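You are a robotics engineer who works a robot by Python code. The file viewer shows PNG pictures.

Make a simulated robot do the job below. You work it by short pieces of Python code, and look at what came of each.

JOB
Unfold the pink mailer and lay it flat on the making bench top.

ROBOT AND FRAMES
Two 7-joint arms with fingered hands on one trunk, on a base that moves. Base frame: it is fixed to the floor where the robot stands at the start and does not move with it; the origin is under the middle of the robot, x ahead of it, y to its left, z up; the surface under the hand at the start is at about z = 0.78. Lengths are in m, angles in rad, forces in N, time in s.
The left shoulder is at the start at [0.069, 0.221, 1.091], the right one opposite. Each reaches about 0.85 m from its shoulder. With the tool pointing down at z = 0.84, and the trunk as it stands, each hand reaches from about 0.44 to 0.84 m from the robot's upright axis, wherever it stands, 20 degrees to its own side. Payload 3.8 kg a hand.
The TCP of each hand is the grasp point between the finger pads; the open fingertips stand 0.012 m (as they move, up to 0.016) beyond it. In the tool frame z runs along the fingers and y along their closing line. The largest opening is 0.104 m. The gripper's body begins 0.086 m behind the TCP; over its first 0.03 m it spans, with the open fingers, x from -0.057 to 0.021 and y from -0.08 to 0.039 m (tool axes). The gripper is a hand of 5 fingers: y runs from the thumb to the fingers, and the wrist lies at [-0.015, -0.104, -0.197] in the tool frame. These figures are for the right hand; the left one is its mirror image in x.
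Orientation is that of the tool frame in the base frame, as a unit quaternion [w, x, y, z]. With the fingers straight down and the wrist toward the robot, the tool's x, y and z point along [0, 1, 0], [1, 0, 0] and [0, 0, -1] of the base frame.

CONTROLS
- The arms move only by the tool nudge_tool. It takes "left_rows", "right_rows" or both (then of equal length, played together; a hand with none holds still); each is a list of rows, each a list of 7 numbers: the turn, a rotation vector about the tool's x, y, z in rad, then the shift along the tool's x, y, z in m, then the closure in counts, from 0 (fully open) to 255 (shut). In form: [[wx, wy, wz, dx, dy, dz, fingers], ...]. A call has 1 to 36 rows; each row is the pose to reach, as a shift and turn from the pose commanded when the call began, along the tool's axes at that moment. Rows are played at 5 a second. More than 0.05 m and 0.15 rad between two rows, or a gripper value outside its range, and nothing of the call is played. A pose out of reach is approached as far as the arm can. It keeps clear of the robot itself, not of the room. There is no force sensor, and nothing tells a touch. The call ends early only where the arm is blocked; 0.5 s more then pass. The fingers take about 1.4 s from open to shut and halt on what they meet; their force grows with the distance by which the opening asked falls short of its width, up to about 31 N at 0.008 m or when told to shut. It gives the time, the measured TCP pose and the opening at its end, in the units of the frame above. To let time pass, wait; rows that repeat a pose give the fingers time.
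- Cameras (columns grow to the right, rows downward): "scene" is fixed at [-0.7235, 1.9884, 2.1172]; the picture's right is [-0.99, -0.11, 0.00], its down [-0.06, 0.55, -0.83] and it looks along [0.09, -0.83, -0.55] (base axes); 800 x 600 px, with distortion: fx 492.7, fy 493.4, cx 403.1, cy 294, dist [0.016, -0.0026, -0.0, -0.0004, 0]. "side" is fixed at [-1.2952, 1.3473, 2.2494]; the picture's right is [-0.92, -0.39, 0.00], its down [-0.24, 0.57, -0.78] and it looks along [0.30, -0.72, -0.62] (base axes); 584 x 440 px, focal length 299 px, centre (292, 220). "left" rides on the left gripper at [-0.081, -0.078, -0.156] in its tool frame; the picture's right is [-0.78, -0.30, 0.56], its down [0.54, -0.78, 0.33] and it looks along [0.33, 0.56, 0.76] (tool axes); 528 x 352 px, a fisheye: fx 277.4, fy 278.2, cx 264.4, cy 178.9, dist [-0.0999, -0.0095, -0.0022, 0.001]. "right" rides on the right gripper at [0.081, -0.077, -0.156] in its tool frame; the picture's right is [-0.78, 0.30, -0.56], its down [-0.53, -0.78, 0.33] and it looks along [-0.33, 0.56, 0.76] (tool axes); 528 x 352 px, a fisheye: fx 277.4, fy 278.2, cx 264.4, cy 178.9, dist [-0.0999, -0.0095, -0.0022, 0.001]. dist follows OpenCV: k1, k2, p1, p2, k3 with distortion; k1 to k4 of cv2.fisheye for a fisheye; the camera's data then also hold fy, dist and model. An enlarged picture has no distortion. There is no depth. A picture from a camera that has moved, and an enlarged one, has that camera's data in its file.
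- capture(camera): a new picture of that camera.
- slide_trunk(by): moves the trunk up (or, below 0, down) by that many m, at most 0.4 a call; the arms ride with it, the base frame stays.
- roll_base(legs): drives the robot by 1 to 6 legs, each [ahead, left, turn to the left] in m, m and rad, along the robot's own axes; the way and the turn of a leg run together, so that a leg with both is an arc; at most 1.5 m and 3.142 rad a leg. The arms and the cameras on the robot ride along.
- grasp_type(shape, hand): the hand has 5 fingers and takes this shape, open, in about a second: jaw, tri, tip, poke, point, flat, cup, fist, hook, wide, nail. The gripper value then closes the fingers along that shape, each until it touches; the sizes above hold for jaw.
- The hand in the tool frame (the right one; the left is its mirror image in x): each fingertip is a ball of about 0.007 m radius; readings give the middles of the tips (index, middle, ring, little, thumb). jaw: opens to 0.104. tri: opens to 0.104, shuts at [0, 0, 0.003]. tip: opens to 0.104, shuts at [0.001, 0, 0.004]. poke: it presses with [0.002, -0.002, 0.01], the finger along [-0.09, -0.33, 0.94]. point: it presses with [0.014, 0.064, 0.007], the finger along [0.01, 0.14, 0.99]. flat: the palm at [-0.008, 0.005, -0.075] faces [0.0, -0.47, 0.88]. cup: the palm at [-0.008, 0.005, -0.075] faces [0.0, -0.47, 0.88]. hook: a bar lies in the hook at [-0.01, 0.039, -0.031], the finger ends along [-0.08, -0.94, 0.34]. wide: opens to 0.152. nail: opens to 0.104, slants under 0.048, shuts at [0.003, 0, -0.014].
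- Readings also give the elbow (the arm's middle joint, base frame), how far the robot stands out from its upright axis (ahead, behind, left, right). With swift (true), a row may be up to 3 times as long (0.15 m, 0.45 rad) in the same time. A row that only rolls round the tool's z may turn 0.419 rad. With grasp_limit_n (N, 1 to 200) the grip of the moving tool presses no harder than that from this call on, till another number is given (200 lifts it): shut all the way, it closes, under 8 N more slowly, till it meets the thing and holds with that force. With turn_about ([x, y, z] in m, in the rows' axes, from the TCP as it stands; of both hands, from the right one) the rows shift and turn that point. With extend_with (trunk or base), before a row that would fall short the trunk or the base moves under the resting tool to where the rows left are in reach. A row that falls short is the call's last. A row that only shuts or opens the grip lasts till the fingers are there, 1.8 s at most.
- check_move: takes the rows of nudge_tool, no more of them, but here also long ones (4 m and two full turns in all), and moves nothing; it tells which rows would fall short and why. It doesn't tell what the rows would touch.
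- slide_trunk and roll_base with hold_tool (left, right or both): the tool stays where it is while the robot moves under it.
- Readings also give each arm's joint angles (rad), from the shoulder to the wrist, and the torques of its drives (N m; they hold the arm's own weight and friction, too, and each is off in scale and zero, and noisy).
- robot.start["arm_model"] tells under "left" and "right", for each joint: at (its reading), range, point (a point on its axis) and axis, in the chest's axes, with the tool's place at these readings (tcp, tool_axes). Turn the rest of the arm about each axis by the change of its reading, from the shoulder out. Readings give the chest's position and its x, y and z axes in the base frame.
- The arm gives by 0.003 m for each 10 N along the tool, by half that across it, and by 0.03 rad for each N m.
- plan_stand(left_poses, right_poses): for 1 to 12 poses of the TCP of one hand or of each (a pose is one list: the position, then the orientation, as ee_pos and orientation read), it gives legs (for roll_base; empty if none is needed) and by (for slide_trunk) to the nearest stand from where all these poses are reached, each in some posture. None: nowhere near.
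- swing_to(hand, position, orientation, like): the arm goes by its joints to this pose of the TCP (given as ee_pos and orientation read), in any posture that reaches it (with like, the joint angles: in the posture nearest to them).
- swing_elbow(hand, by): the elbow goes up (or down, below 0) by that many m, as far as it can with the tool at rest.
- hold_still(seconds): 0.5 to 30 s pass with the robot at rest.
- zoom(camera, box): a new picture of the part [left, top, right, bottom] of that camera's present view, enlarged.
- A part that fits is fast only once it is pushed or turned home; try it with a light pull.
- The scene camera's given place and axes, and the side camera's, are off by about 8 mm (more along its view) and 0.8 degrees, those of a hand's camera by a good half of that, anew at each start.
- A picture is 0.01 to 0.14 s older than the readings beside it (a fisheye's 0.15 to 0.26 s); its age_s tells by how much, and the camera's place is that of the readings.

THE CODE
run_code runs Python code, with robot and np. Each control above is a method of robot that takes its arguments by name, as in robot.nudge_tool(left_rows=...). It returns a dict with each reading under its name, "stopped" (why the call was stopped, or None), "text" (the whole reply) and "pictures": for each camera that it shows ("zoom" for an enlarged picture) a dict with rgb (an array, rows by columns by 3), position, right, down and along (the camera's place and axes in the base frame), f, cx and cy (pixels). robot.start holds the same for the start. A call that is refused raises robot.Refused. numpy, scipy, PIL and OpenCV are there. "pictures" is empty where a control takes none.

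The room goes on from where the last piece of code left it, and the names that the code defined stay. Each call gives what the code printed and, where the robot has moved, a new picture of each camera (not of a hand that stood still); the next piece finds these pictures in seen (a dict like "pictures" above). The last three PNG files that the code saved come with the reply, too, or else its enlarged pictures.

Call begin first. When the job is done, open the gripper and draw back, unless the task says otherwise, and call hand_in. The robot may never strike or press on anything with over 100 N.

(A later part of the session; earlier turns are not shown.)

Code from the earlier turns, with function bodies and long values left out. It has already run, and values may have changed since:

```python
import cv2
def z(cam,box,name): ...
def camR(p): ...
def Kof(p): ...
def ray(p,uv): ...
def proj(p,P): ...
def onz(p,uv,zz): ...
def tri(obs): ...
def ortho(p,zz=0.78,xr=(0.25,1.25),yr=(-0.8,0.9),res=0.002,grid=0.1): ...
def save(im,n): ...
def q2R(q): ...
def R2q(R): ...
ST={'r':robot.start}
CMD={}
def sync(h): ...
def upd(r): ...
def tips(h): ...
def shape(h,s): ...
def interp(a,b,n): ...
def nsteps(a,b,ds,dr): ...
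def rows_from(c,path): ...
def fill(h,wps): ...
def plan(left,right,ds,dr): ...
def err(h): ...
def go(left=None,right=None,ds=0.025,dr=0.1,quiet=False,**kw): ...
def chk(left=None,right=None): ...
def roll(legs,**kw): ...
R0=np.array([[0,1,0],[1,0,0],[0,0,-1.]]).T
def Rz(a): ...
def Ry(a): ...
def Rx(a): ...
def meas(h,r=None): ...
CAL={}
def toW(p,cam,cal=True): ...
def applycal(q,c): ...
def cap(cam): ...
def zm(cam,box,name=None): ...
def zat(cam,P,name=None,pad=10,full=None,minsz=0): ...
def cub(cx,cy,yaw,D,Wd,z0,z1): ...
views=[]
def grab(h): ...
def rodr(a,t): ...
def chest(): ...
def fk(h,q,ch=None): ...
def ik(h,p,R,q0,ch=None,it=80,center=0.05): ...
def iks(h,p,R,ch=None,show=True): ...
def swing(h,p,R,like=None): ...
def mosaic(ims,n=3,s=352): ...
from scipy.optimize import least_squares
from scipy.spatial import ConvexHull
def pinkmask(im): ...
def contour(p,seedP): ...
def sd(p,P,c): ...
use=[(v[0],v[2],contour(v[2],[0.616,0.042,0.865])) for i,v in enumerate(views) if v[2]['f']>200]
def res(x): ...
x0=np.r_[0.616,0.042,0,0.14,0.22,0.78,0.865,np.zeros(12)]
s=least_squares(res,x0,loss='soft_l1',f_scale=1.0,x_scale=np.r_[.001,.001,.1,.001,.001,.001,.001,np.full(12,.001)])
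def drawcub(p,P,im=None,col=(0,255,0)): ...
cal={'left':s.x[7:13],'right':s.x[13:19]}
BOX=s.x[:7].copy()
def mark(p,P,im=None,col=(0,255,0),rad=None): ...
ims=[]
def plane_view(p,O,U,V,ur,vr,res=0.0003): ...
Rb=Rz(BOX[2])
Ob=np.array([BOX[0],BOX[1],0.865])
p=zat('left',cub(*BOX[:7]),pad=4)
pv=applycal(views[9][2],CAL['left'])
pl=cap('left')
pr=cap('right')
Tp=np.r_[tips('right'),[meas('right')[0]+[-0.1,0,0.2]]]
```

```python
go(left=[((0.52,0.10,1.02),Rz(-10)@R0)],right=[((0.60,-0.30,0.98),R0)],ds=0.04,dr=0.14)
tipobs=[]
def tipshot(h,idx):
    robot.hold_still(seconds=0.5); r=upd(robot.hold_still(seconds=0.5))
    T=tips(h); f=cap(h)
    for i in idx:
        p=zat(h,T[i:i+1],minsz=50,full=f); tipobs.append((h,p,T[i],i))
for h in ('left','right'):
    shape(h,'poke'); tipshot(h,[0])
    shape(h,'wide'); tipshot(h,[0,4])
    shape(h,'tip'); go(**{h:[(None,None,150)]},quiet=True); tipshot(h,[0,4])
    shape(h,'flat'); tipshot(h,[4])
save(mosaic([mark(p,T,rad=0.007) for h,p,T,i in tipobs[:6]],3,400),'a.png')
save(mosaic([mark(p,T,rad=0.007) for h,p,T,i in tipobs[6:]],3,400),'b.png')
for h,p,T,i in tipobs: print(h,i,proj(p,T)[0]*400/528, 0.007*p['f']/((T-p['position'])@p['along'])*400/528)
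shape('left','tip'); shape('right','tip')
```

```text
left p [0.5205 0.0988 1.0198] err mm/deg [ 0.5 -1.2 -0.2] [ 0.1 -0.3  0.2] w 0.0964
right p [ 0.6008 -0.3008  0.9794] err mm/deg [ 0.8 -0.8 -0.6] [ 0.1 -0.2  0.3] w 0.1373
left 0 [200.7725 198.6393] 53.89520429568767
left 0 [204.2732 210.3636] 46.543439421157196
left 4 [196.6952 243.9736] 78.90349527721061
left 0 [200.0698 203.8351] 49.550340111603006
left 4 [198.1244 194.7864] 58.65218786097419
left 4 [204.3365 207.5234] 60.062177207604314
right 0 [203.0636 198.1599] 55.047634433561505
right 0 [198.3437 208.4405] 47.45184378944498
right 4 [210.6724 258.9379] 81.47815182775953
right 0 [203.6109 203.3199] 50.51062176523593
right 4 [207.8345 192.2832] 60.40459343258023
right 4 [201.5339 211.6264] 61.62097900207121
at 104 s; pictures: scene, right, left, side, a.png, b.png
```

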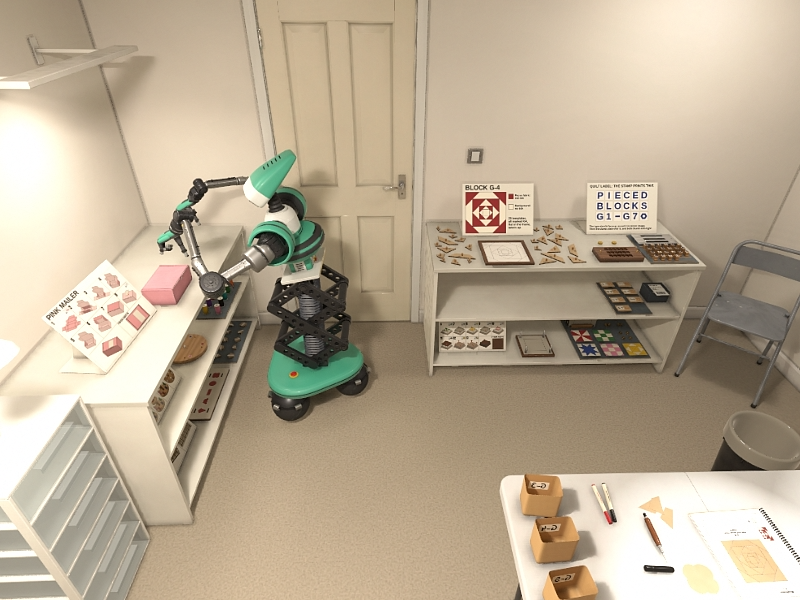

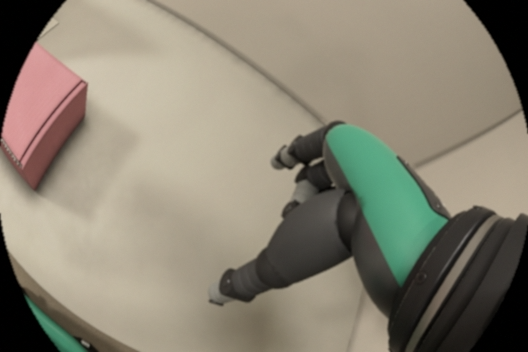

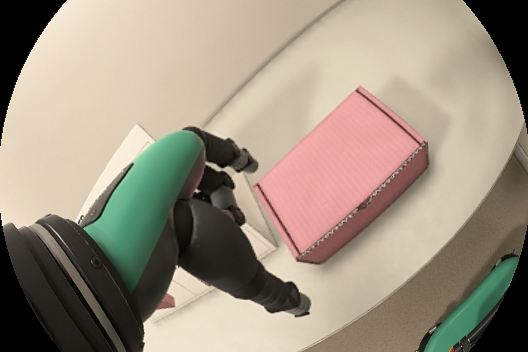

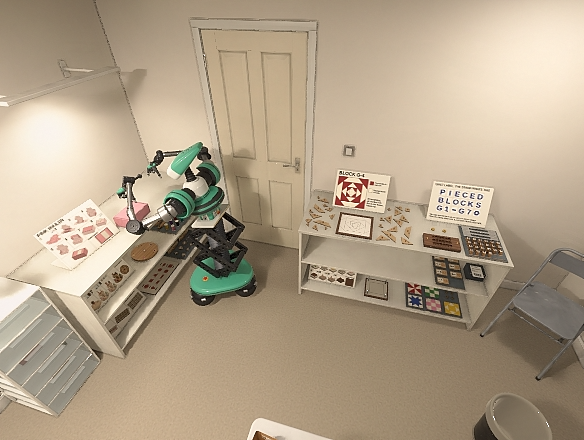

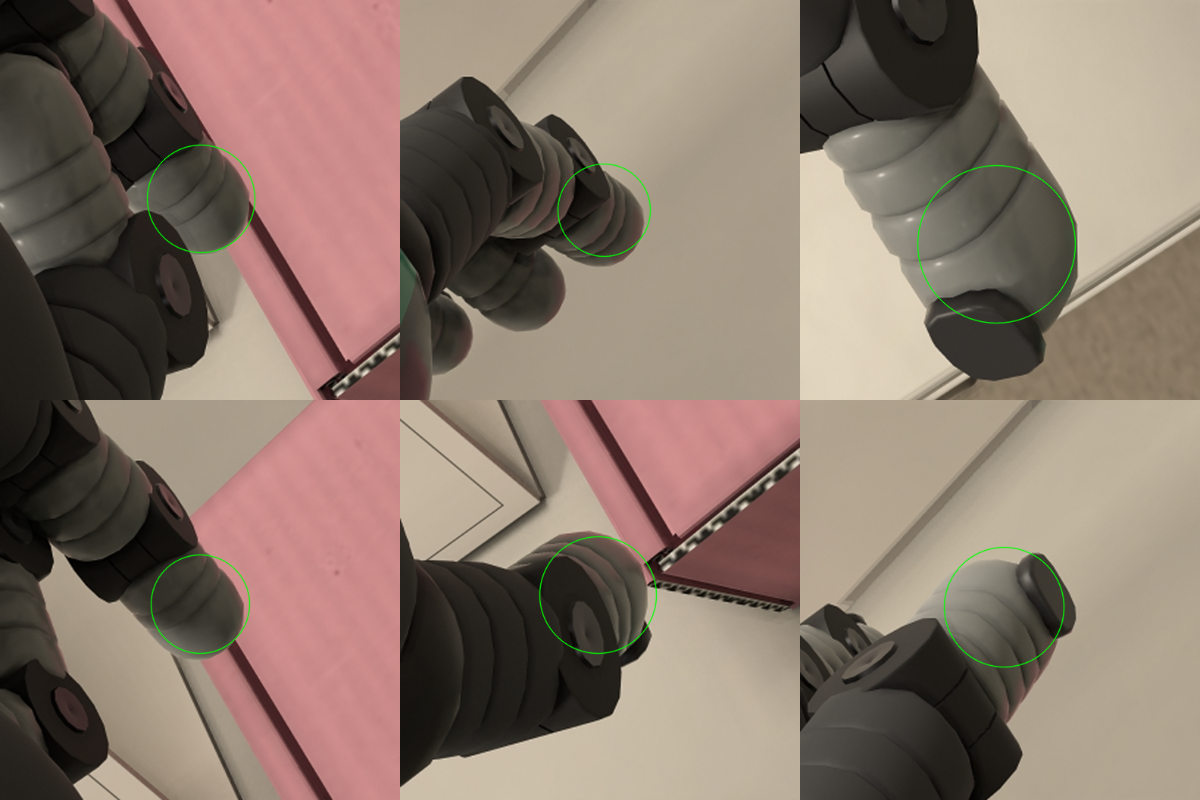

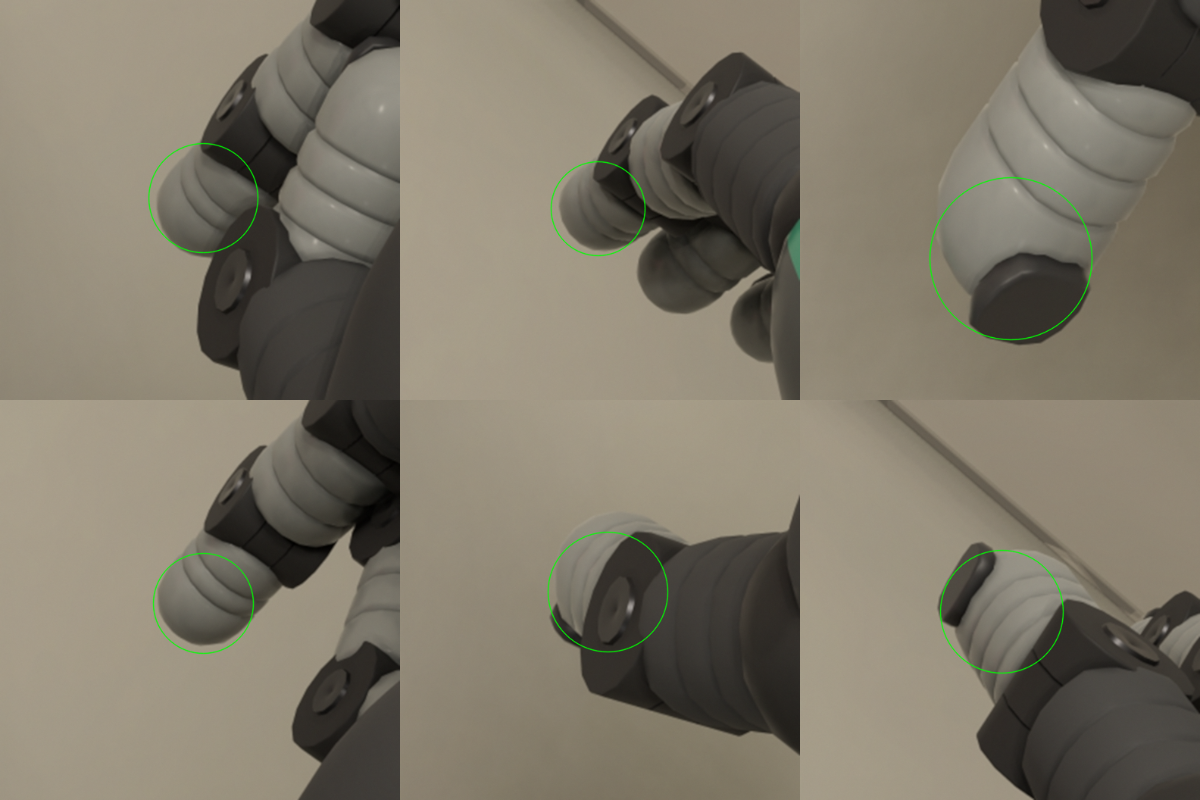

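```python
offs=[(-5,3),(-8,10),(-3,18),(-6,8),(-8,0),(0,12),(4,3),(5,-3),(8,-20),(2,-5),(8,-15),(8,0)]
tobs=[(h,p,T,proj(p,T)[0]+np.array(o)*528/400) for (h,p,T,i),o in zip(tipobs,offs)]
def res2(x):
    cal={'left':x[7:13],'right':x[13:19]}; out=[res(x)]
    for h,p,T,uv in tobs:
        q=applycal(p,cal[h]); e=(proj(q,T)[0]-uv)/q['f']*500
        out.append(np.repeat(e,8))
    return np.concatenate(out)
s2=least_squares(res2,s.x,loss='soft_l1',f_scale=1.0,x_scale=np.r_[.001,.001,.1,.001,.001,.001,.001,np.full(12,.001)])
print(s2.x[:7],s2.x[7:13],s2.x[13:],np.median(np.abs(s2.fun)),s2.fun[-192::8])
CAL['left']=s2.x[7:13].copy(); CAL['right']=s2.x[13:19].copy(); BOX=s2.x[:7].copy()
def bp(x,y,zz): # box frame -> W
    return Rz(BOX[2])@np.array([x,y,0.])+[BOX[0],BOX[1],zz]
go(left=[((0.47,0.17,1.0),Rz(-35)@R0)],right=[((0.61,-0.15,0.95),Rx(30)@R0,25)],ds=0.04,dr=0.14)
print(ST['r']['right_fingertips'],ST['r']['right_joint angles'])
for y in (-0.07,-0.27):
    iks('right',(0.618,y,0.875),Rx(30)@R0)
    print()
```

```text
[0.6177 0.0419 0.5334 0.1371 0.228  0.7797 0.8646] [-0.0041  0.0048 -0.0016  0.0067  0.0002 -0.0083] [ 0.0048  0.0064  0.0007  0.0131 -0.0042 -0.0026] 0.8026954789972457 [ 0.3995  0.8033  1.2448 -1.4248 -0.5701 -4.1822  0.7601 -0.9095  1.401
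  1.7763 -2.107  -1.3733  0.2417 -3.025  -0.8864 -0.1761  0.9419  1.9979
  0.5221 -0.0191 -0.652   2.4501 -1.0029 -1.057 ]
left p [0.4698 0.1683 1.0009] err mm/deg [-0.2 -1.7  0.9] [ 0.3 -0.  -0.1] w 0.0916
right p [ 0.6102 -0.1496  0.951 ] err mm/deg [0.2 0.4 1. ] [-0.1  0.1  0.1] w 0.0943
[[-0.0003, 0.0543, 0.0033], [-0.0095, -0.0025, -0.0469], [-0.0254, -0.0077, -0.0556], [-0.0367, -0.0092, -0.0621], [-0.0005, -0.0555, 0.0029]] [1.812, 0.899, -1.545, 1.763, 1.333, -0.848, 1.138]
   [ 1.4   0.64 -1.24  1.67  0.95 -0.95  1.22] mg 0.85 elbow [ 0.3  -0.43  1.01]
   [ 1.21  0.56 -0.99  1.67  0.85 -1.07  1.11] mg 0.85 elbow [ 0.29 -0.41  0.96]
   [ 1.67  0.68 -1.58  1.67 -2.08  0.79 -1.78] mg 0.78 elbow [ 0.31 -0.44  1.06]

   [ 1.15  1.02 -0.9   1.66  1.33 -0.9   0.67] mg 0.85 elbow [ 0.22 -0.52  1.  ]
   [ 0.96  0.91 -0.62  1.66  1.22 -1.03  0.62] mg 0.85 elbow [ 0.22 -0.5   0.97]
   [ 1.47  1.1  -1.32  1.66 -1.67  0.75 -2.43] mg 0.57 elbow [ 0.22 -0.53  1.05]
at 108 s; pictures: scene, right, left, side
```

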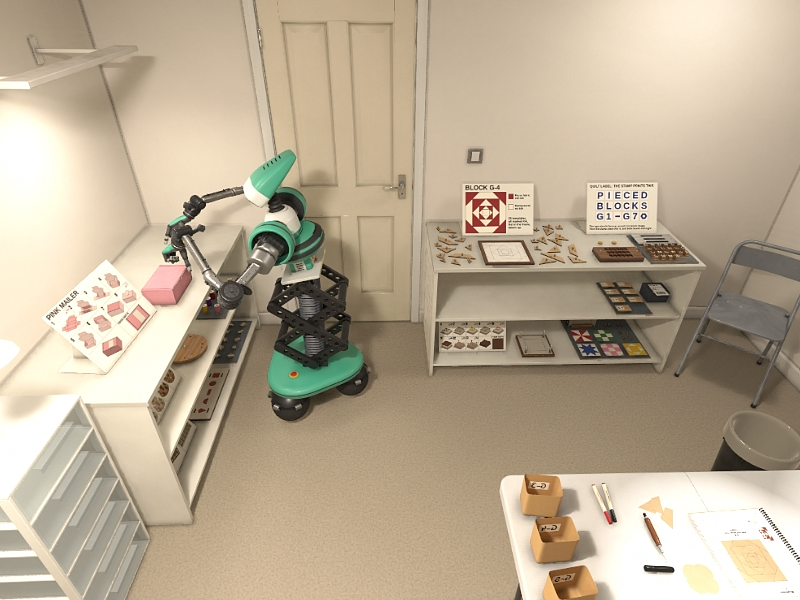

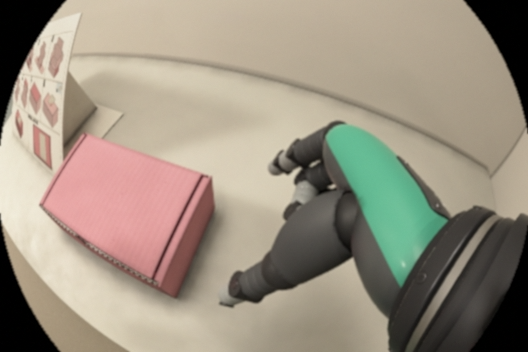

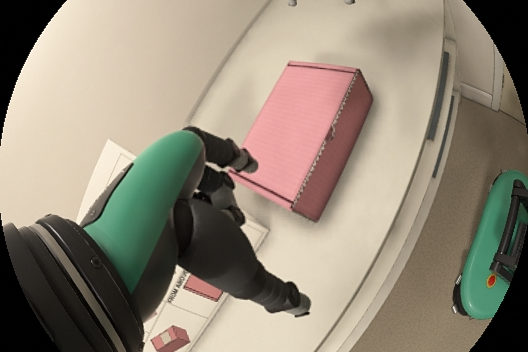

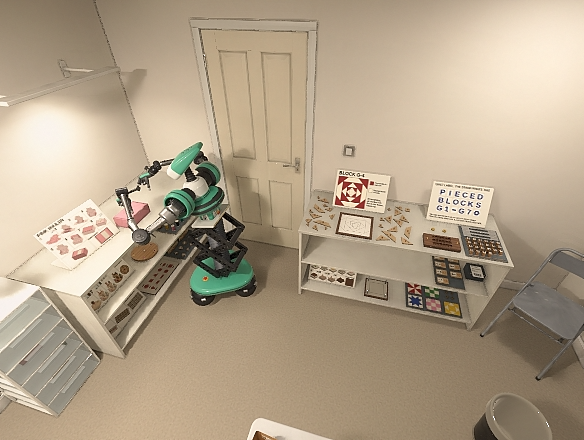

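```python
go(left=[((0.46,0.33,1.06),Rz(-20)@R0)],ds=0.04,dr=0.14)
TM=np.array([0,-0.0005,0.003])
def at(P,R,off): return (np.array(P,float)-R@np.array(off),R)
Rh=Rz(BOX[2])@Rx(25)@R0
chk(right=[at(bp(0,0.1095,0.92),Rh,TM),at(bp(0,0.1095,0.87),Rh,TM)])
go(right=[at(bp(0,0.1095,0.92),Rh,TM)],ds=0.03)
go(right=[at(bp(0,0.1095,0.878),Rh,TM)],ds=0.015)
def inbox(P): return (np.array(P)-[BOX[0],BOX[1],0])@Rz(BOX[2])
def st(h,idx=(0,4)):
    print(h,'tips(box)',*[inbox(tips(h)[i]) for i in idx],'err',*[np.round(e,1) for e in err(h)],'tq',ST['r'][h+'_joint torques'])
st('right')
for zz in (0.874,0.872,0.8705,0.869):
    go(right=[at(bp(0,0.1095,zz),Rh,TM)],quiet=True); print(zz,end=' '); st('right')
zat('right',tips('right')[[0,4]],'a.png',pad=25)
```

```text
left p [0.4591 0.3304 1.0602] err mm/deg [-0.9  0.4  0.2] [ 0.2 -0.3 -0.1] w 0.0916
every row is in reach
right fingertips at the last pose, as now bent (base frame): [[0.644, 0.242, 0.869], [0.592, 0.204, 0.912], [0.59, 0.186, 0.912], [0.59, 0.173, 0.914], [0.536, 0.226, 0.87]]
right p [0.6161 0.1508 0.9228] err mm/deg [-1.1  0.6  0.1] [ 0.2 -0.   0. ] w 0.0943
right p [0.617  0.1504 0.8788] err mm/deg [-0.2  0.3 -1.9] [ 0.2 -0.2  0. ] w 0.0943
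right tips(box) [0.0546 0.1097 0.8759] [-0.0552  0.1093  0.8758] err [-0.2  0.3 -1.9] [ 0.2 -0.2  0. ] tq [16.13, 1.07, 8.32, 0.14, -0.37, 0.39, 0.04]
0.874 right tips(box) [0.0562 0.1101 0.8727] [-0.0536  0.1097  0.8726] err [ 1.3  0.7 -1.1] [ 0.2 -0.2  0. ] tq [15.77, 0.36, 8.3, 0.07, -0.28, 0.41, 0.01]
0.872 right tips(box) [0.0541 0.1105 0.8722] [-0.0557  0.1101  0.8721] err [-0.7  1.1  0.4] [ 0.2 -0.2  0. ] tq [15.64, -0.2, 8.24, 0.15, -0.44, 0.36, -0.02]
0.8705 right tips(box) [0.0543 0.11   0.8708] [-0.0555  0.1097  0.8707] err [-0.5  0.7  0.5] [ 0.2 -0.2  0. ] tq [14.91, 0.24, 7.86, -0.14, -0.08, 0.23, -0.13]
0.869 right tips(box) [0.0542 0.111  0.8709] [-0.0553  0.1118  0.8721] err [-0.7  1.6  2.3] [ 0.2 -0.   0. ] tq [13.25, 0.25, 6.98, 0.25, 0.07, -0.01, -0.24]
at 121 s; pictures: scene, right, left, side, a.png
```

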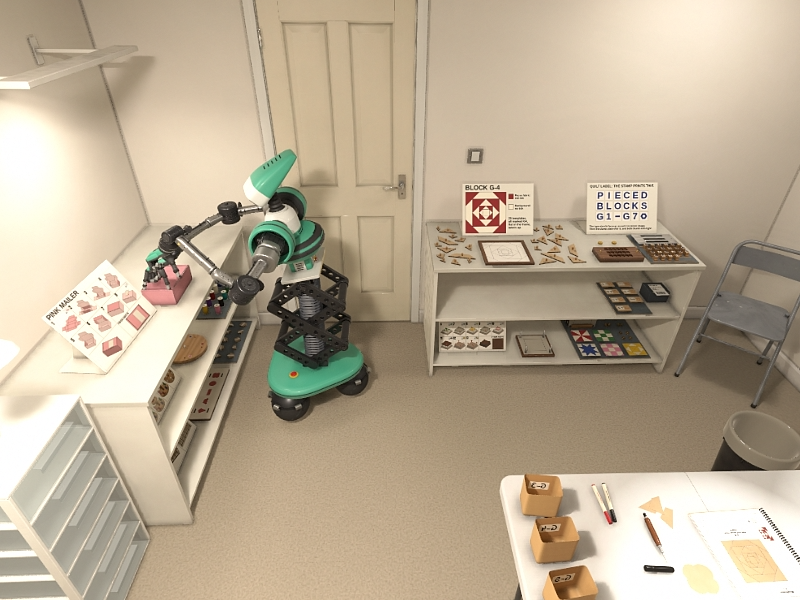

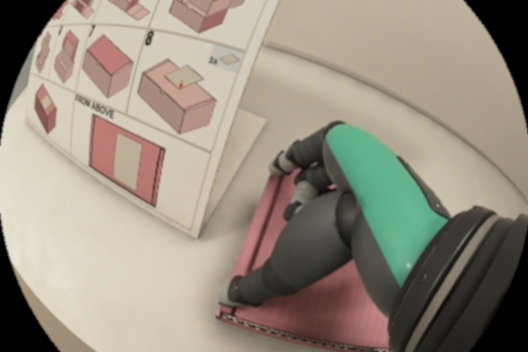

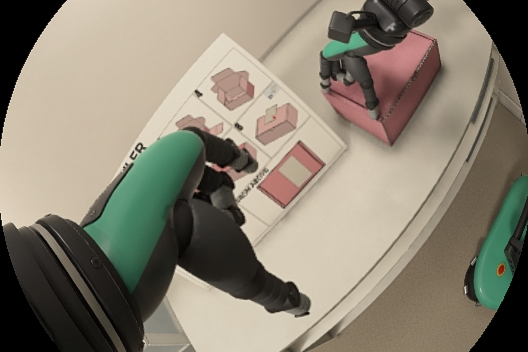

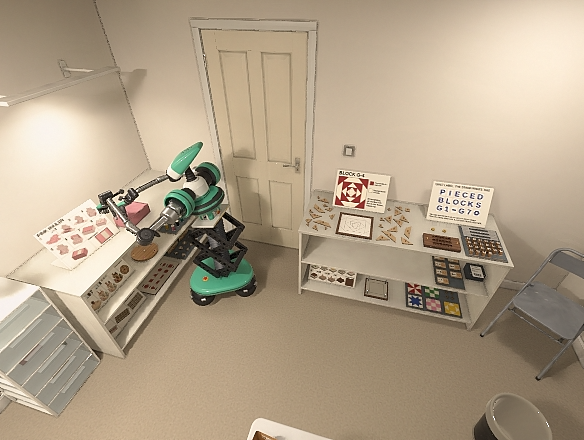

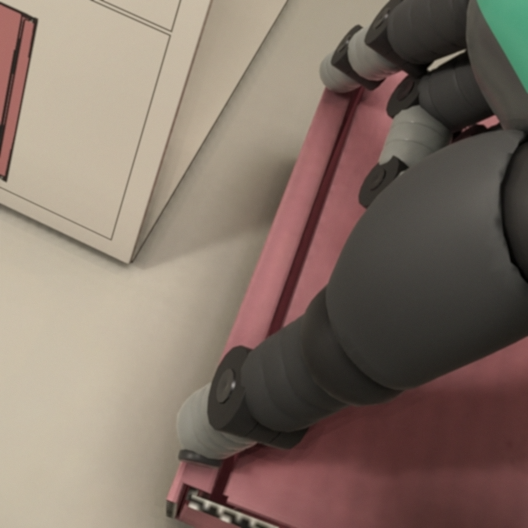

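```python
def tq(h): return np.array(ST['r'][h+'_joint torques'],float)
SIG=np.array([0.3,0.3,0.25,0.2,0.06,0.06,0.04])
def force(h,t0,P=None):
    p,R,pts,axs=fk(h,ST['r'][h+'_joint angles']); P=p if P is None else P
    J=np.cross(axs,P-pts)
    return np.linalg.lstsq(J/SIG[:,None],-(tq(h)-t0)/SIG,rcond=None)[0]  # force on the hand
print(force('right',np.array([15.8,0.4,8.3,0.1,-0.36,0.39,0.01])))
go(right=[(CMD['right'][0]+[0,-0.05,0],)],ds=0.008); st('right')
```

```text
[1.2765 0.1739 3.8244]
right p [0.6175 0.1019 0.8722] err mm/deg [0.3 1.8 0.5] [ 0.4 -0.   0. ] w 0.0936
right tips(box) [0.0547 0.0612 0.8691] [-0.0511  0.0632  0.8699] err [0.3 1.8 0.5] [ 0.4 -0.   0. ] tq [13.98, 2.12, 7.28, -1.32, -0.35, -0.14, -0.3]
at 125 s; pictures: scene, right, side
```

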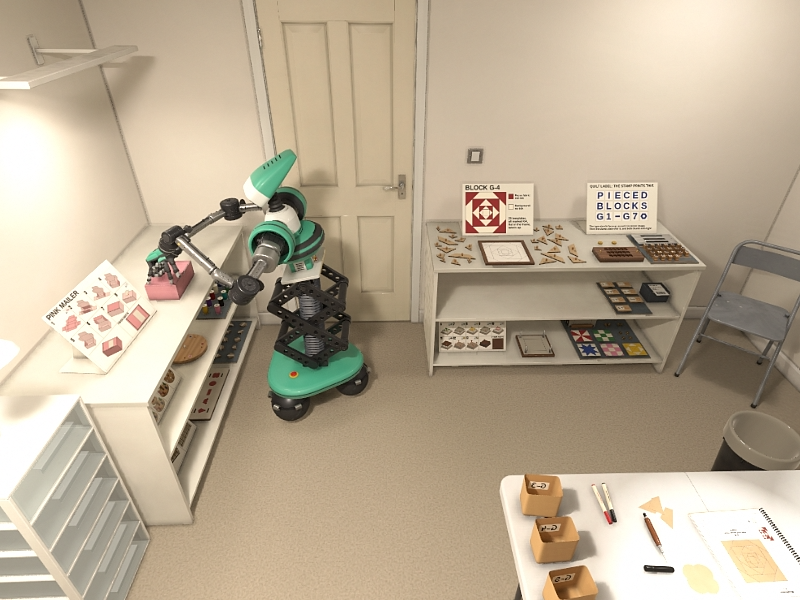

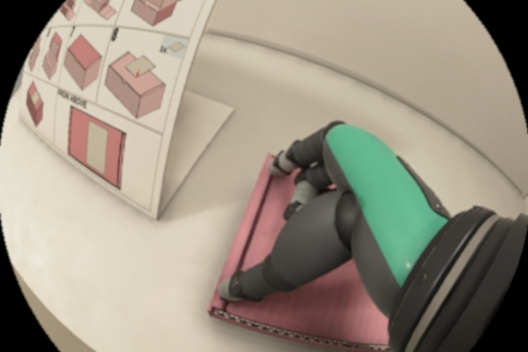

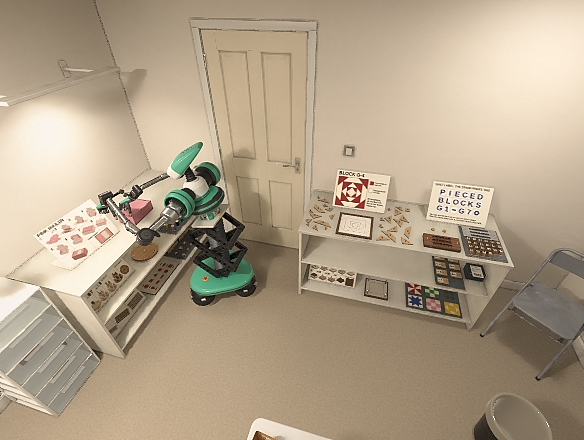

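```python
go(right=[(CMD['right'][0]+[0,-0.15,0],)],ds=0.008); st('right')
go(right=[(CMD['right'][0]+[0,0,0.04],),((0.58,-0.33,0.96),Rz(20)@Rx(15)@R0)],ds=0.03)
go(left=[((0.50,0.06,0.98),Rz(-25)@R0)],ds=0.04,dr=0.14)
def fitbox(guess,cams=('left','right'),name='a.png'):
    G=cub(guess[0],guess[1],guess[2],*BOX[3:7]); U=[]
    for h in cams:
        p=zat(h,G,pad=20); U.append((p,contour(p,[guess[0],guess[1],0.865])))
    f=lambda x: np.concatenate([sd(p,cub(*x,*BOX[3:7]),c)/p['f']*500 for p,c in U])
    s=least_squares(f,guess,loss='soft_l1',x_scale=[.001,.001,.1]); print(s.x,np.median(np.abs(s.fun)))
    save(mosaic([drawcub(p,cub(*s.x,*BOX[3:7])) for p,c in U],2,528),name); return s.x
x=fitbox([0.618,-0.15,0])
```

```text
right p [ 0.6175 -0.0475  0.8735] err mm/deg [0.3 2.3 1.8] [ 0.3 -0.1 -0.1] w 0.0912
right tips(box) [ 0.0533 -0.0883  0.8705] [-0.0535 -0.0876  0.8703] err [0.3 2.3 1.8] [ 0.3 -0.1 -0.1] tq [14.14, 2.61, 8.2, -0.86, -0.28, -0.03, -0.22]
right p [ 0.5816 -0.3288  0.958 ] err mm/deg [ 1.6  1.2 -2. ] [-0.1 -0.1  0.2] w 0.0928
left p [0.5002 0.0583 0.9795] err mm/deg [ 0.2 -1.7 -0.5] [0.1 0.1 0.1] w 0.0916
[ 0.6283 -0.1458  5.9541] 0.5640704624205749
at 139 s; pictures: scene, right, left, side, a.png
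```

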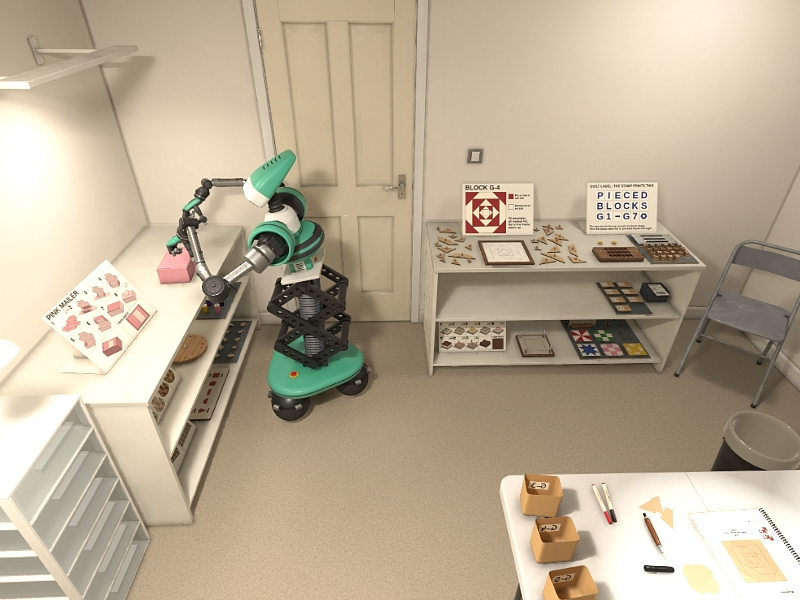

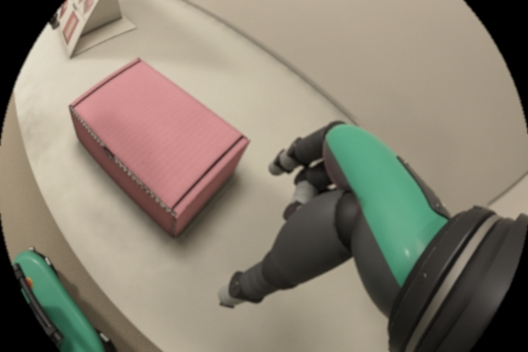

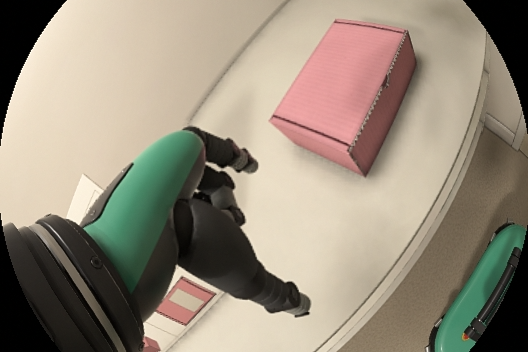

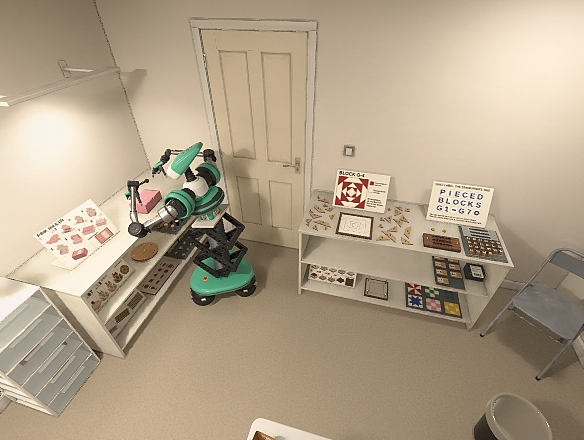

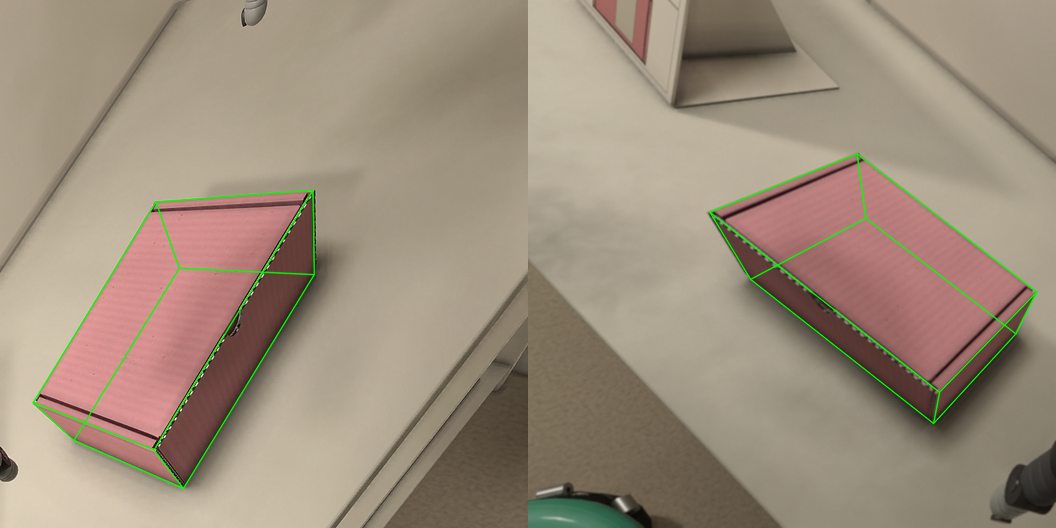

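```python
BOX[:3]=x
go(left=[((0.50,-0.03,0.92),Rz(-15)@Ry(-25)@R0)],ds=0.04,dr=0.14); print(ST['r']['left_joint angles'])
def frontview(h,name):
    Rb=Rz(BOX[2]); p=zat(h,[bp(-0.067,y,zz) for y in(-0.04,0.04) for zz in(0.84,0.875)],pad=4)
    im=plane_view(p,bp(-0.0675,0,0.8646),-Rb[:,1],[0,0,1],(-0.04,0.04),(-0.03,0.015),res=0.00012)
    save(im,name); return p
p=frontview('left','a.png'); save(p['rgb'],'b.png')
p=frontview('right','c.png')
```

```text
left p [ 0.498  -0.0318  0.9189] err mm/deg [-2.  -1.8 -1.1] [-0.  -0.  -0.1] w 0.0916
[0.962, 0.653, -0.941, 2.34, 0.197, -1.424, 0.956]
at 145 s; pictures: scene, left, side, a.png, b.png, c.png
```

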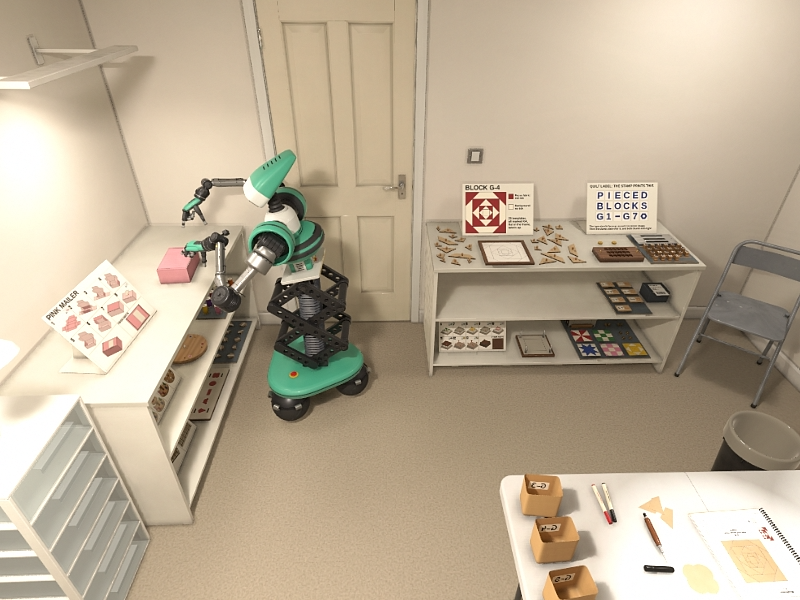

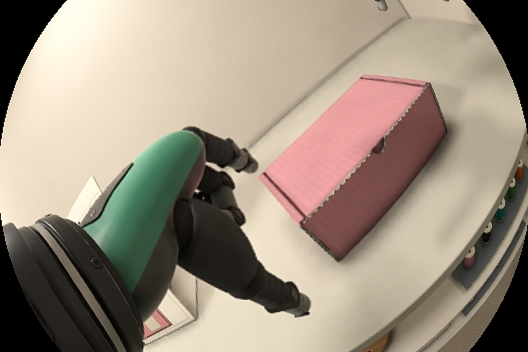

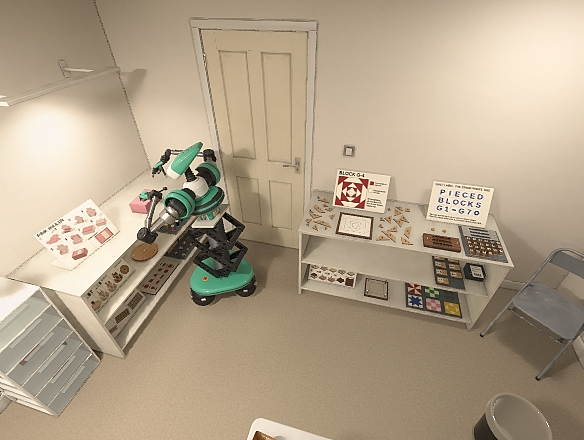

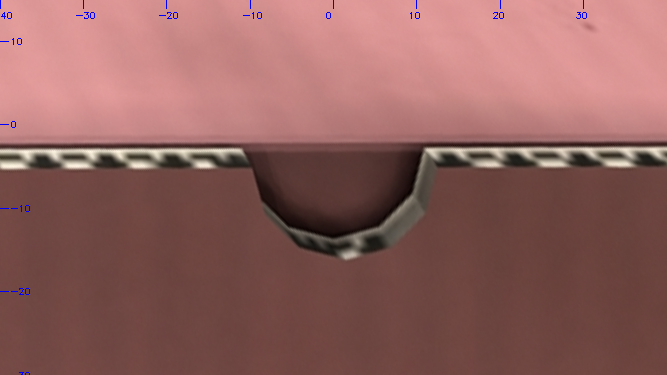

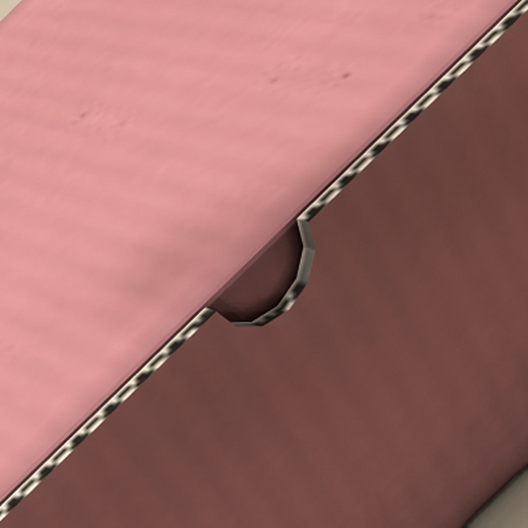

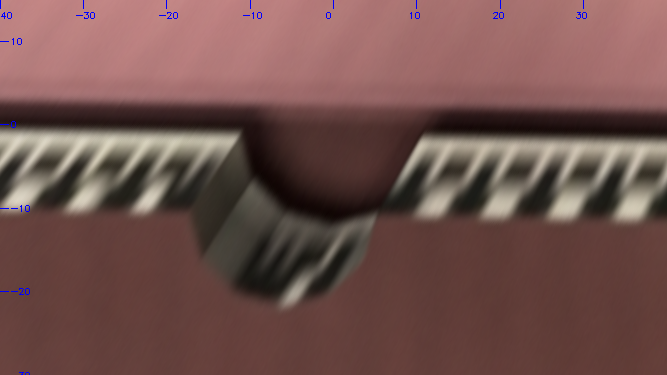

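```python
Rh=Rz(BOX[2])@Rx(25)@R0
go(right=[at(bp(0,-0.1105,0.92),Rh,TM)],ds=0.03)
go(right=[at(bp(0,-0.1105,0.876),Rh,TM)],ds=0.015); st('right'); t0r=tq('right')
for zz in (0.871,0.868,0.865):
    go(right=[at(bp(0,-0.1105,zz),Rh,TM)],quiet=True); print(zz,end=' '); st('right'); print(force('right',t0r))
Rt=Rz(BOX[2]-15)@Ry(-58)@R0
print(ST['r']['left_fingertips'])
TL=np.array(ST['r']['left_fingertips'][4])
for q in iks('left',*at(bp(-0.073,0,0.857),Rt,TL)): pass
chk(left=[at(bp(-0.11,0.03,0.90),Rt,TL),at(bp(-0.073,0,0.857),Rt,TL),at(bp(-0.04,0,0.94),Rt,TL)])
```

```text
right p [ 0.6416 -0.2544  0.9233] err mm/deg [1.2 2.5 0.6] [0.3 0.2 0.3] w 0.0928
right p [ 0.64   -0.2562  0.8785] err mm/deg [-0.3  0.7 -0.2] [ 0.1 -0.   0.3] w 0.0928
right tips(box) [ 0.0526 -0.1091  0.8742] [-0.0547 -0.1101  0.8753] err [-0.3  0.7 -0.2] [ 0.1 -0.   0.3] tq [14.53, 2.34, 9.82, 0.26, 0.23, 0.59, 0.03]
0.871 right tips(box) [ 0.0535 -0.1089  0.8694] [-0.0538 -0.1099  0.8705] err [ 0.6  1.  -0. ] [ 0.1 -0.   0.3] tq [13.92, 1.89, 9.7, -0.35, 0.28, 0.55, -0.09]
[-0.5002 -0.1401  0.9316]
0.868 right tips(box) [ 0.0561 -0.1089  0.8704] [-0.0543 -0.1103  0.8699] err [1.3 0.8 2.4] [ 0.3 -0.   0.3] tq [12.63, 1.53, 8.04, -0.13, 0.31, 0.11, -0.16]
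[ 0.3326 -0.5597  3.4735]
0.865 right tips(box) [ 0.0553 -0.1084  0.8694] [-0.0541 -0.1097  0.8702] err [0.8 0.4 4.9] [0.3 0.1 0.4] tq [11.37, 1.68, 6.43, -0.14, -0.04, 0.04, -0.13]
[-1.8338 -1.0381  6.9456]
[[-0.0013, 0.0584, 0.0023], [0.0095, -0.0043, -0.0469], [0.0253, -0.0075, -0.0553], [0.036, -0.0092, -0.0624], [-0.0002, -0.0601, 0.0012]]
   [ 0.77  0.16 -1.08  1.77 -0.9  -1.02  1.28] mg 0.56 elbow [0.23 0.18 0.85]
   [ 0.67  0.1  -0.98  1.77  2.19  0.94 -1.94] mg 0.51 elbow [0.21 0.17 0.84]
   [ 2.24 -0.24 -2.5   1.77 -2.86  1.51 -0.53] mg 0.00 elbow [0.32 0.07 1.2 ]
every row is in reach
left fingertips at the last pose, as now bent (base frame): [[0.666, -0.073, 1.039], [0.591, -0.061, 1.012], [0.583, -0.045, 1.014], [0.577, -0.034, 1.016], [0.602, -0.07, 0.939]]
at 154 s; pictures: scene, right, side
```

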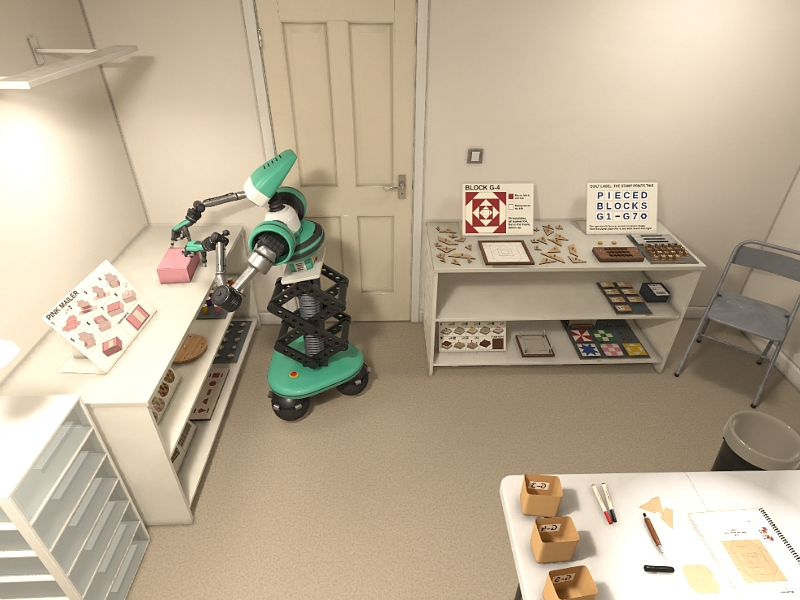

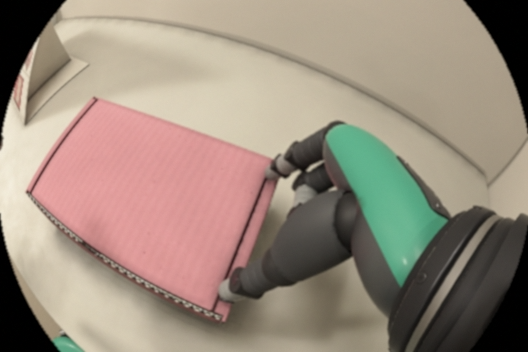

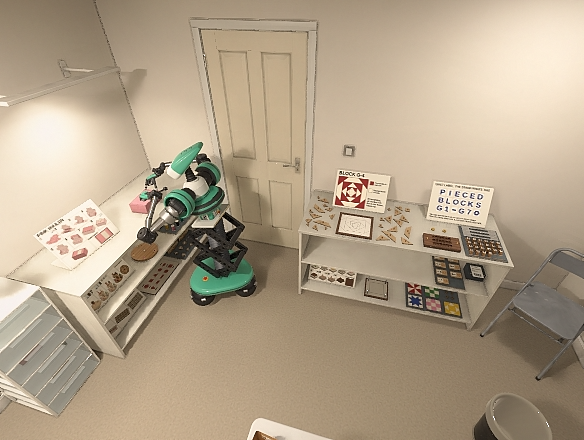

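```python
go(right=[at(bp(0,-0.1105,0.875),Rh,TM),at(bp(0,-0.1125,0.875),Rh,TM),at(bp(0,-0.1125,0.868),Rh,TM),at(bp(0,-0.1125,0.862),Rh,TM)],quiet=True); st('right'); print(force('right',t0r))
TL=np.array([-0.0002,-0.0595,0.0018])
go(left=[at(bp(-0.115,0.03,0.90),Rt,TL),at(bp(-0.10,0,0.862),Rt,TL),at(bp(-0.084,0,0.857),Rt,TL)],ds=0.02); st('left',(4,)); t0l=tq('left'); print(ST['r']['left_joint angles'],ST['r']['left_elbow'])
N=bp(-0.07,0,0.857)
a=zat('left',[N],minsz=90); b=zat('right',[N],minsz=80); c=zat('right',tips('right')[[0,4]],pad=20); d=zat('scene',[N],minsz=50)
save(mosaic([a['rgb'],b['rgb'],c['rgb'],d['rgb']],2,500),'a.png')
```

```text
right tips(box) [ 0.056  -0.1108  0.8689] [-0.0522 -0.1112  0.8703] err [1.8 0.7 8. ] [ 0.5 -0.3  0.3] tq [8.88, 1.21, 4.88, 0.04, 0.12, -0.8, -0.37]
[ 0.9743 -1.0116  9.7771]
left p [ 0.573  -0.1589  0.9057] err mm/deg [-1.4  0.2 -2.7] [0.1 0.1 0.1] w 0.0917
left tips(box) [-0.0863  0.0006  0.8542] err [-1.4  0.2 -2.7] [0.1 0.1 0.1] tq [10.14, -1.56, 4.09, 8.08, -0.89, 0.21, -0.08]
[0.935, 0.243, -1.271, 1.806, -0.806, -1.185, 1.393] [0.2349, 0.2369, 0.8819]
at 165 s; pictures: scene, left, side, a.png
```

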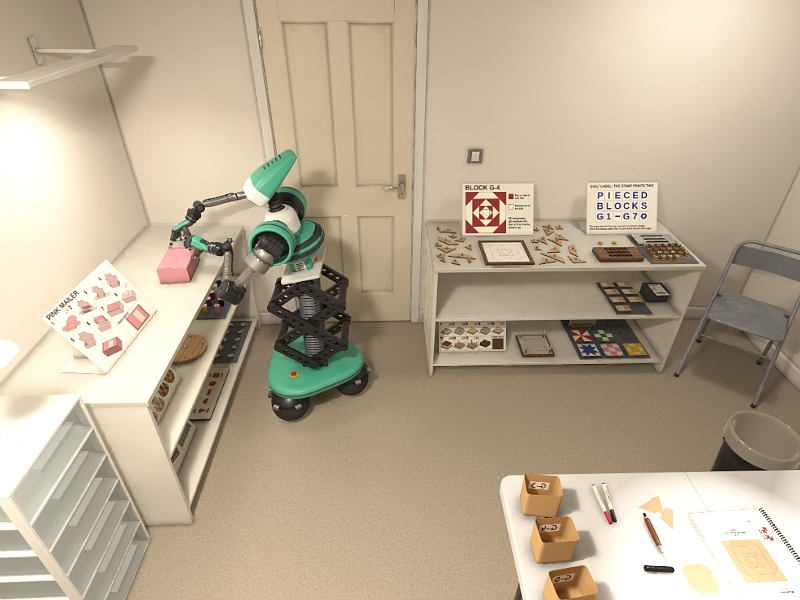

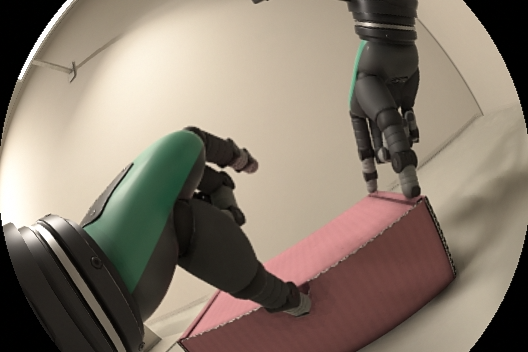

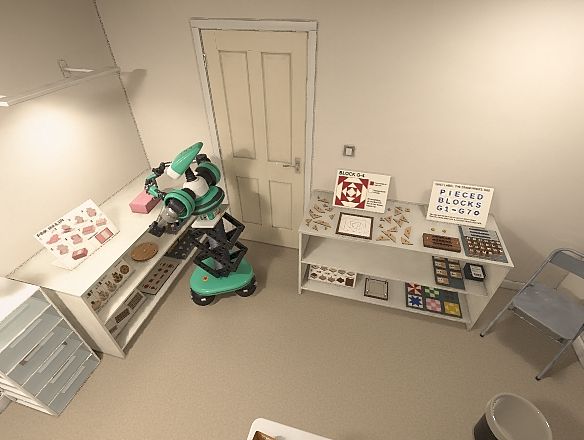

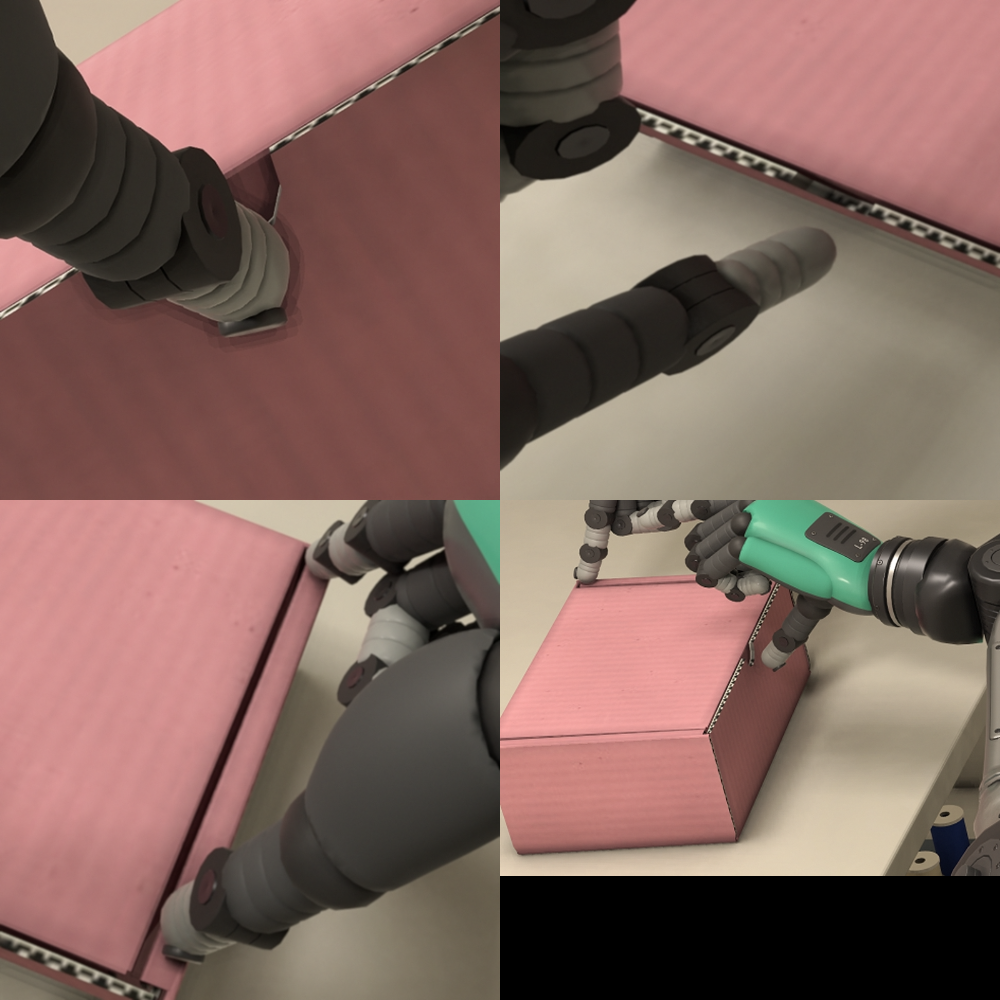

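```python
for xx in (-0.076,-0.072,-0.069,-0.066):
    go(left=[at(bp(xx,0,0.8572),Rt,TL)],quiet=True); print(xx,end=' '); st('left',(4,)); print('F',force('left',t0l,tips('left')[4]))
def shots(P,sz=(90,80,50),name='a.png',cams=('left','right','scene'),n=3,s=440):
    ims=[]
    for c,m in zip(cams,sz):
        try: ims.append(zat(c,P,minsz=m)['rgb'])
        except Exception as e: print(c,'no view',e)
    save(mosaic(ims,n,s),name)
shots([N],sz=(90,60,30))
```

```text
-0.076 left tips(box) [-0.0767 -0.0002  0.8565] err [ 0.2 -0.6 -0.5] [0.2 0.  0.1] tq [10.48, -2.07, 4.02, 7.58, -0.87, 0.16, -0.05]
F [-1.1434  0.4412  0.4388]
-0.072 left tips(box) [-0.0751  0.0004  0.8575] err [-2.  -0.8  1.2] [ 0.2  0.2 -0.1] tq [10.23, -1.87, 4.62, 5.69, -0.79, 0.18, -0.13]
F [-6.2618  1.708   2.7994]
-0.069 left tips(box) [-0.0723 -0.0008  0.8571] err [-3.2 -1.4  0.8] [0.2 0.4 0.2] tq [9.8, -1.24, 4.18, 5.12, -0.78, 0.1, -0.12]
F [-7.1388  1.6653  3.7752]
-0.066 left tips(box) [-0.0692 -0.001   0.8581] err [-2.6 -1.4  0.4] [0.1 0.5 0. ] tq [9.89, -0.83, 4.39, 4.19, -0.62, 0.11, -0.08]
F [-10.086    2.7699   5.3629]
at 174 s; pictures: scene, right, left, side, a.png
```

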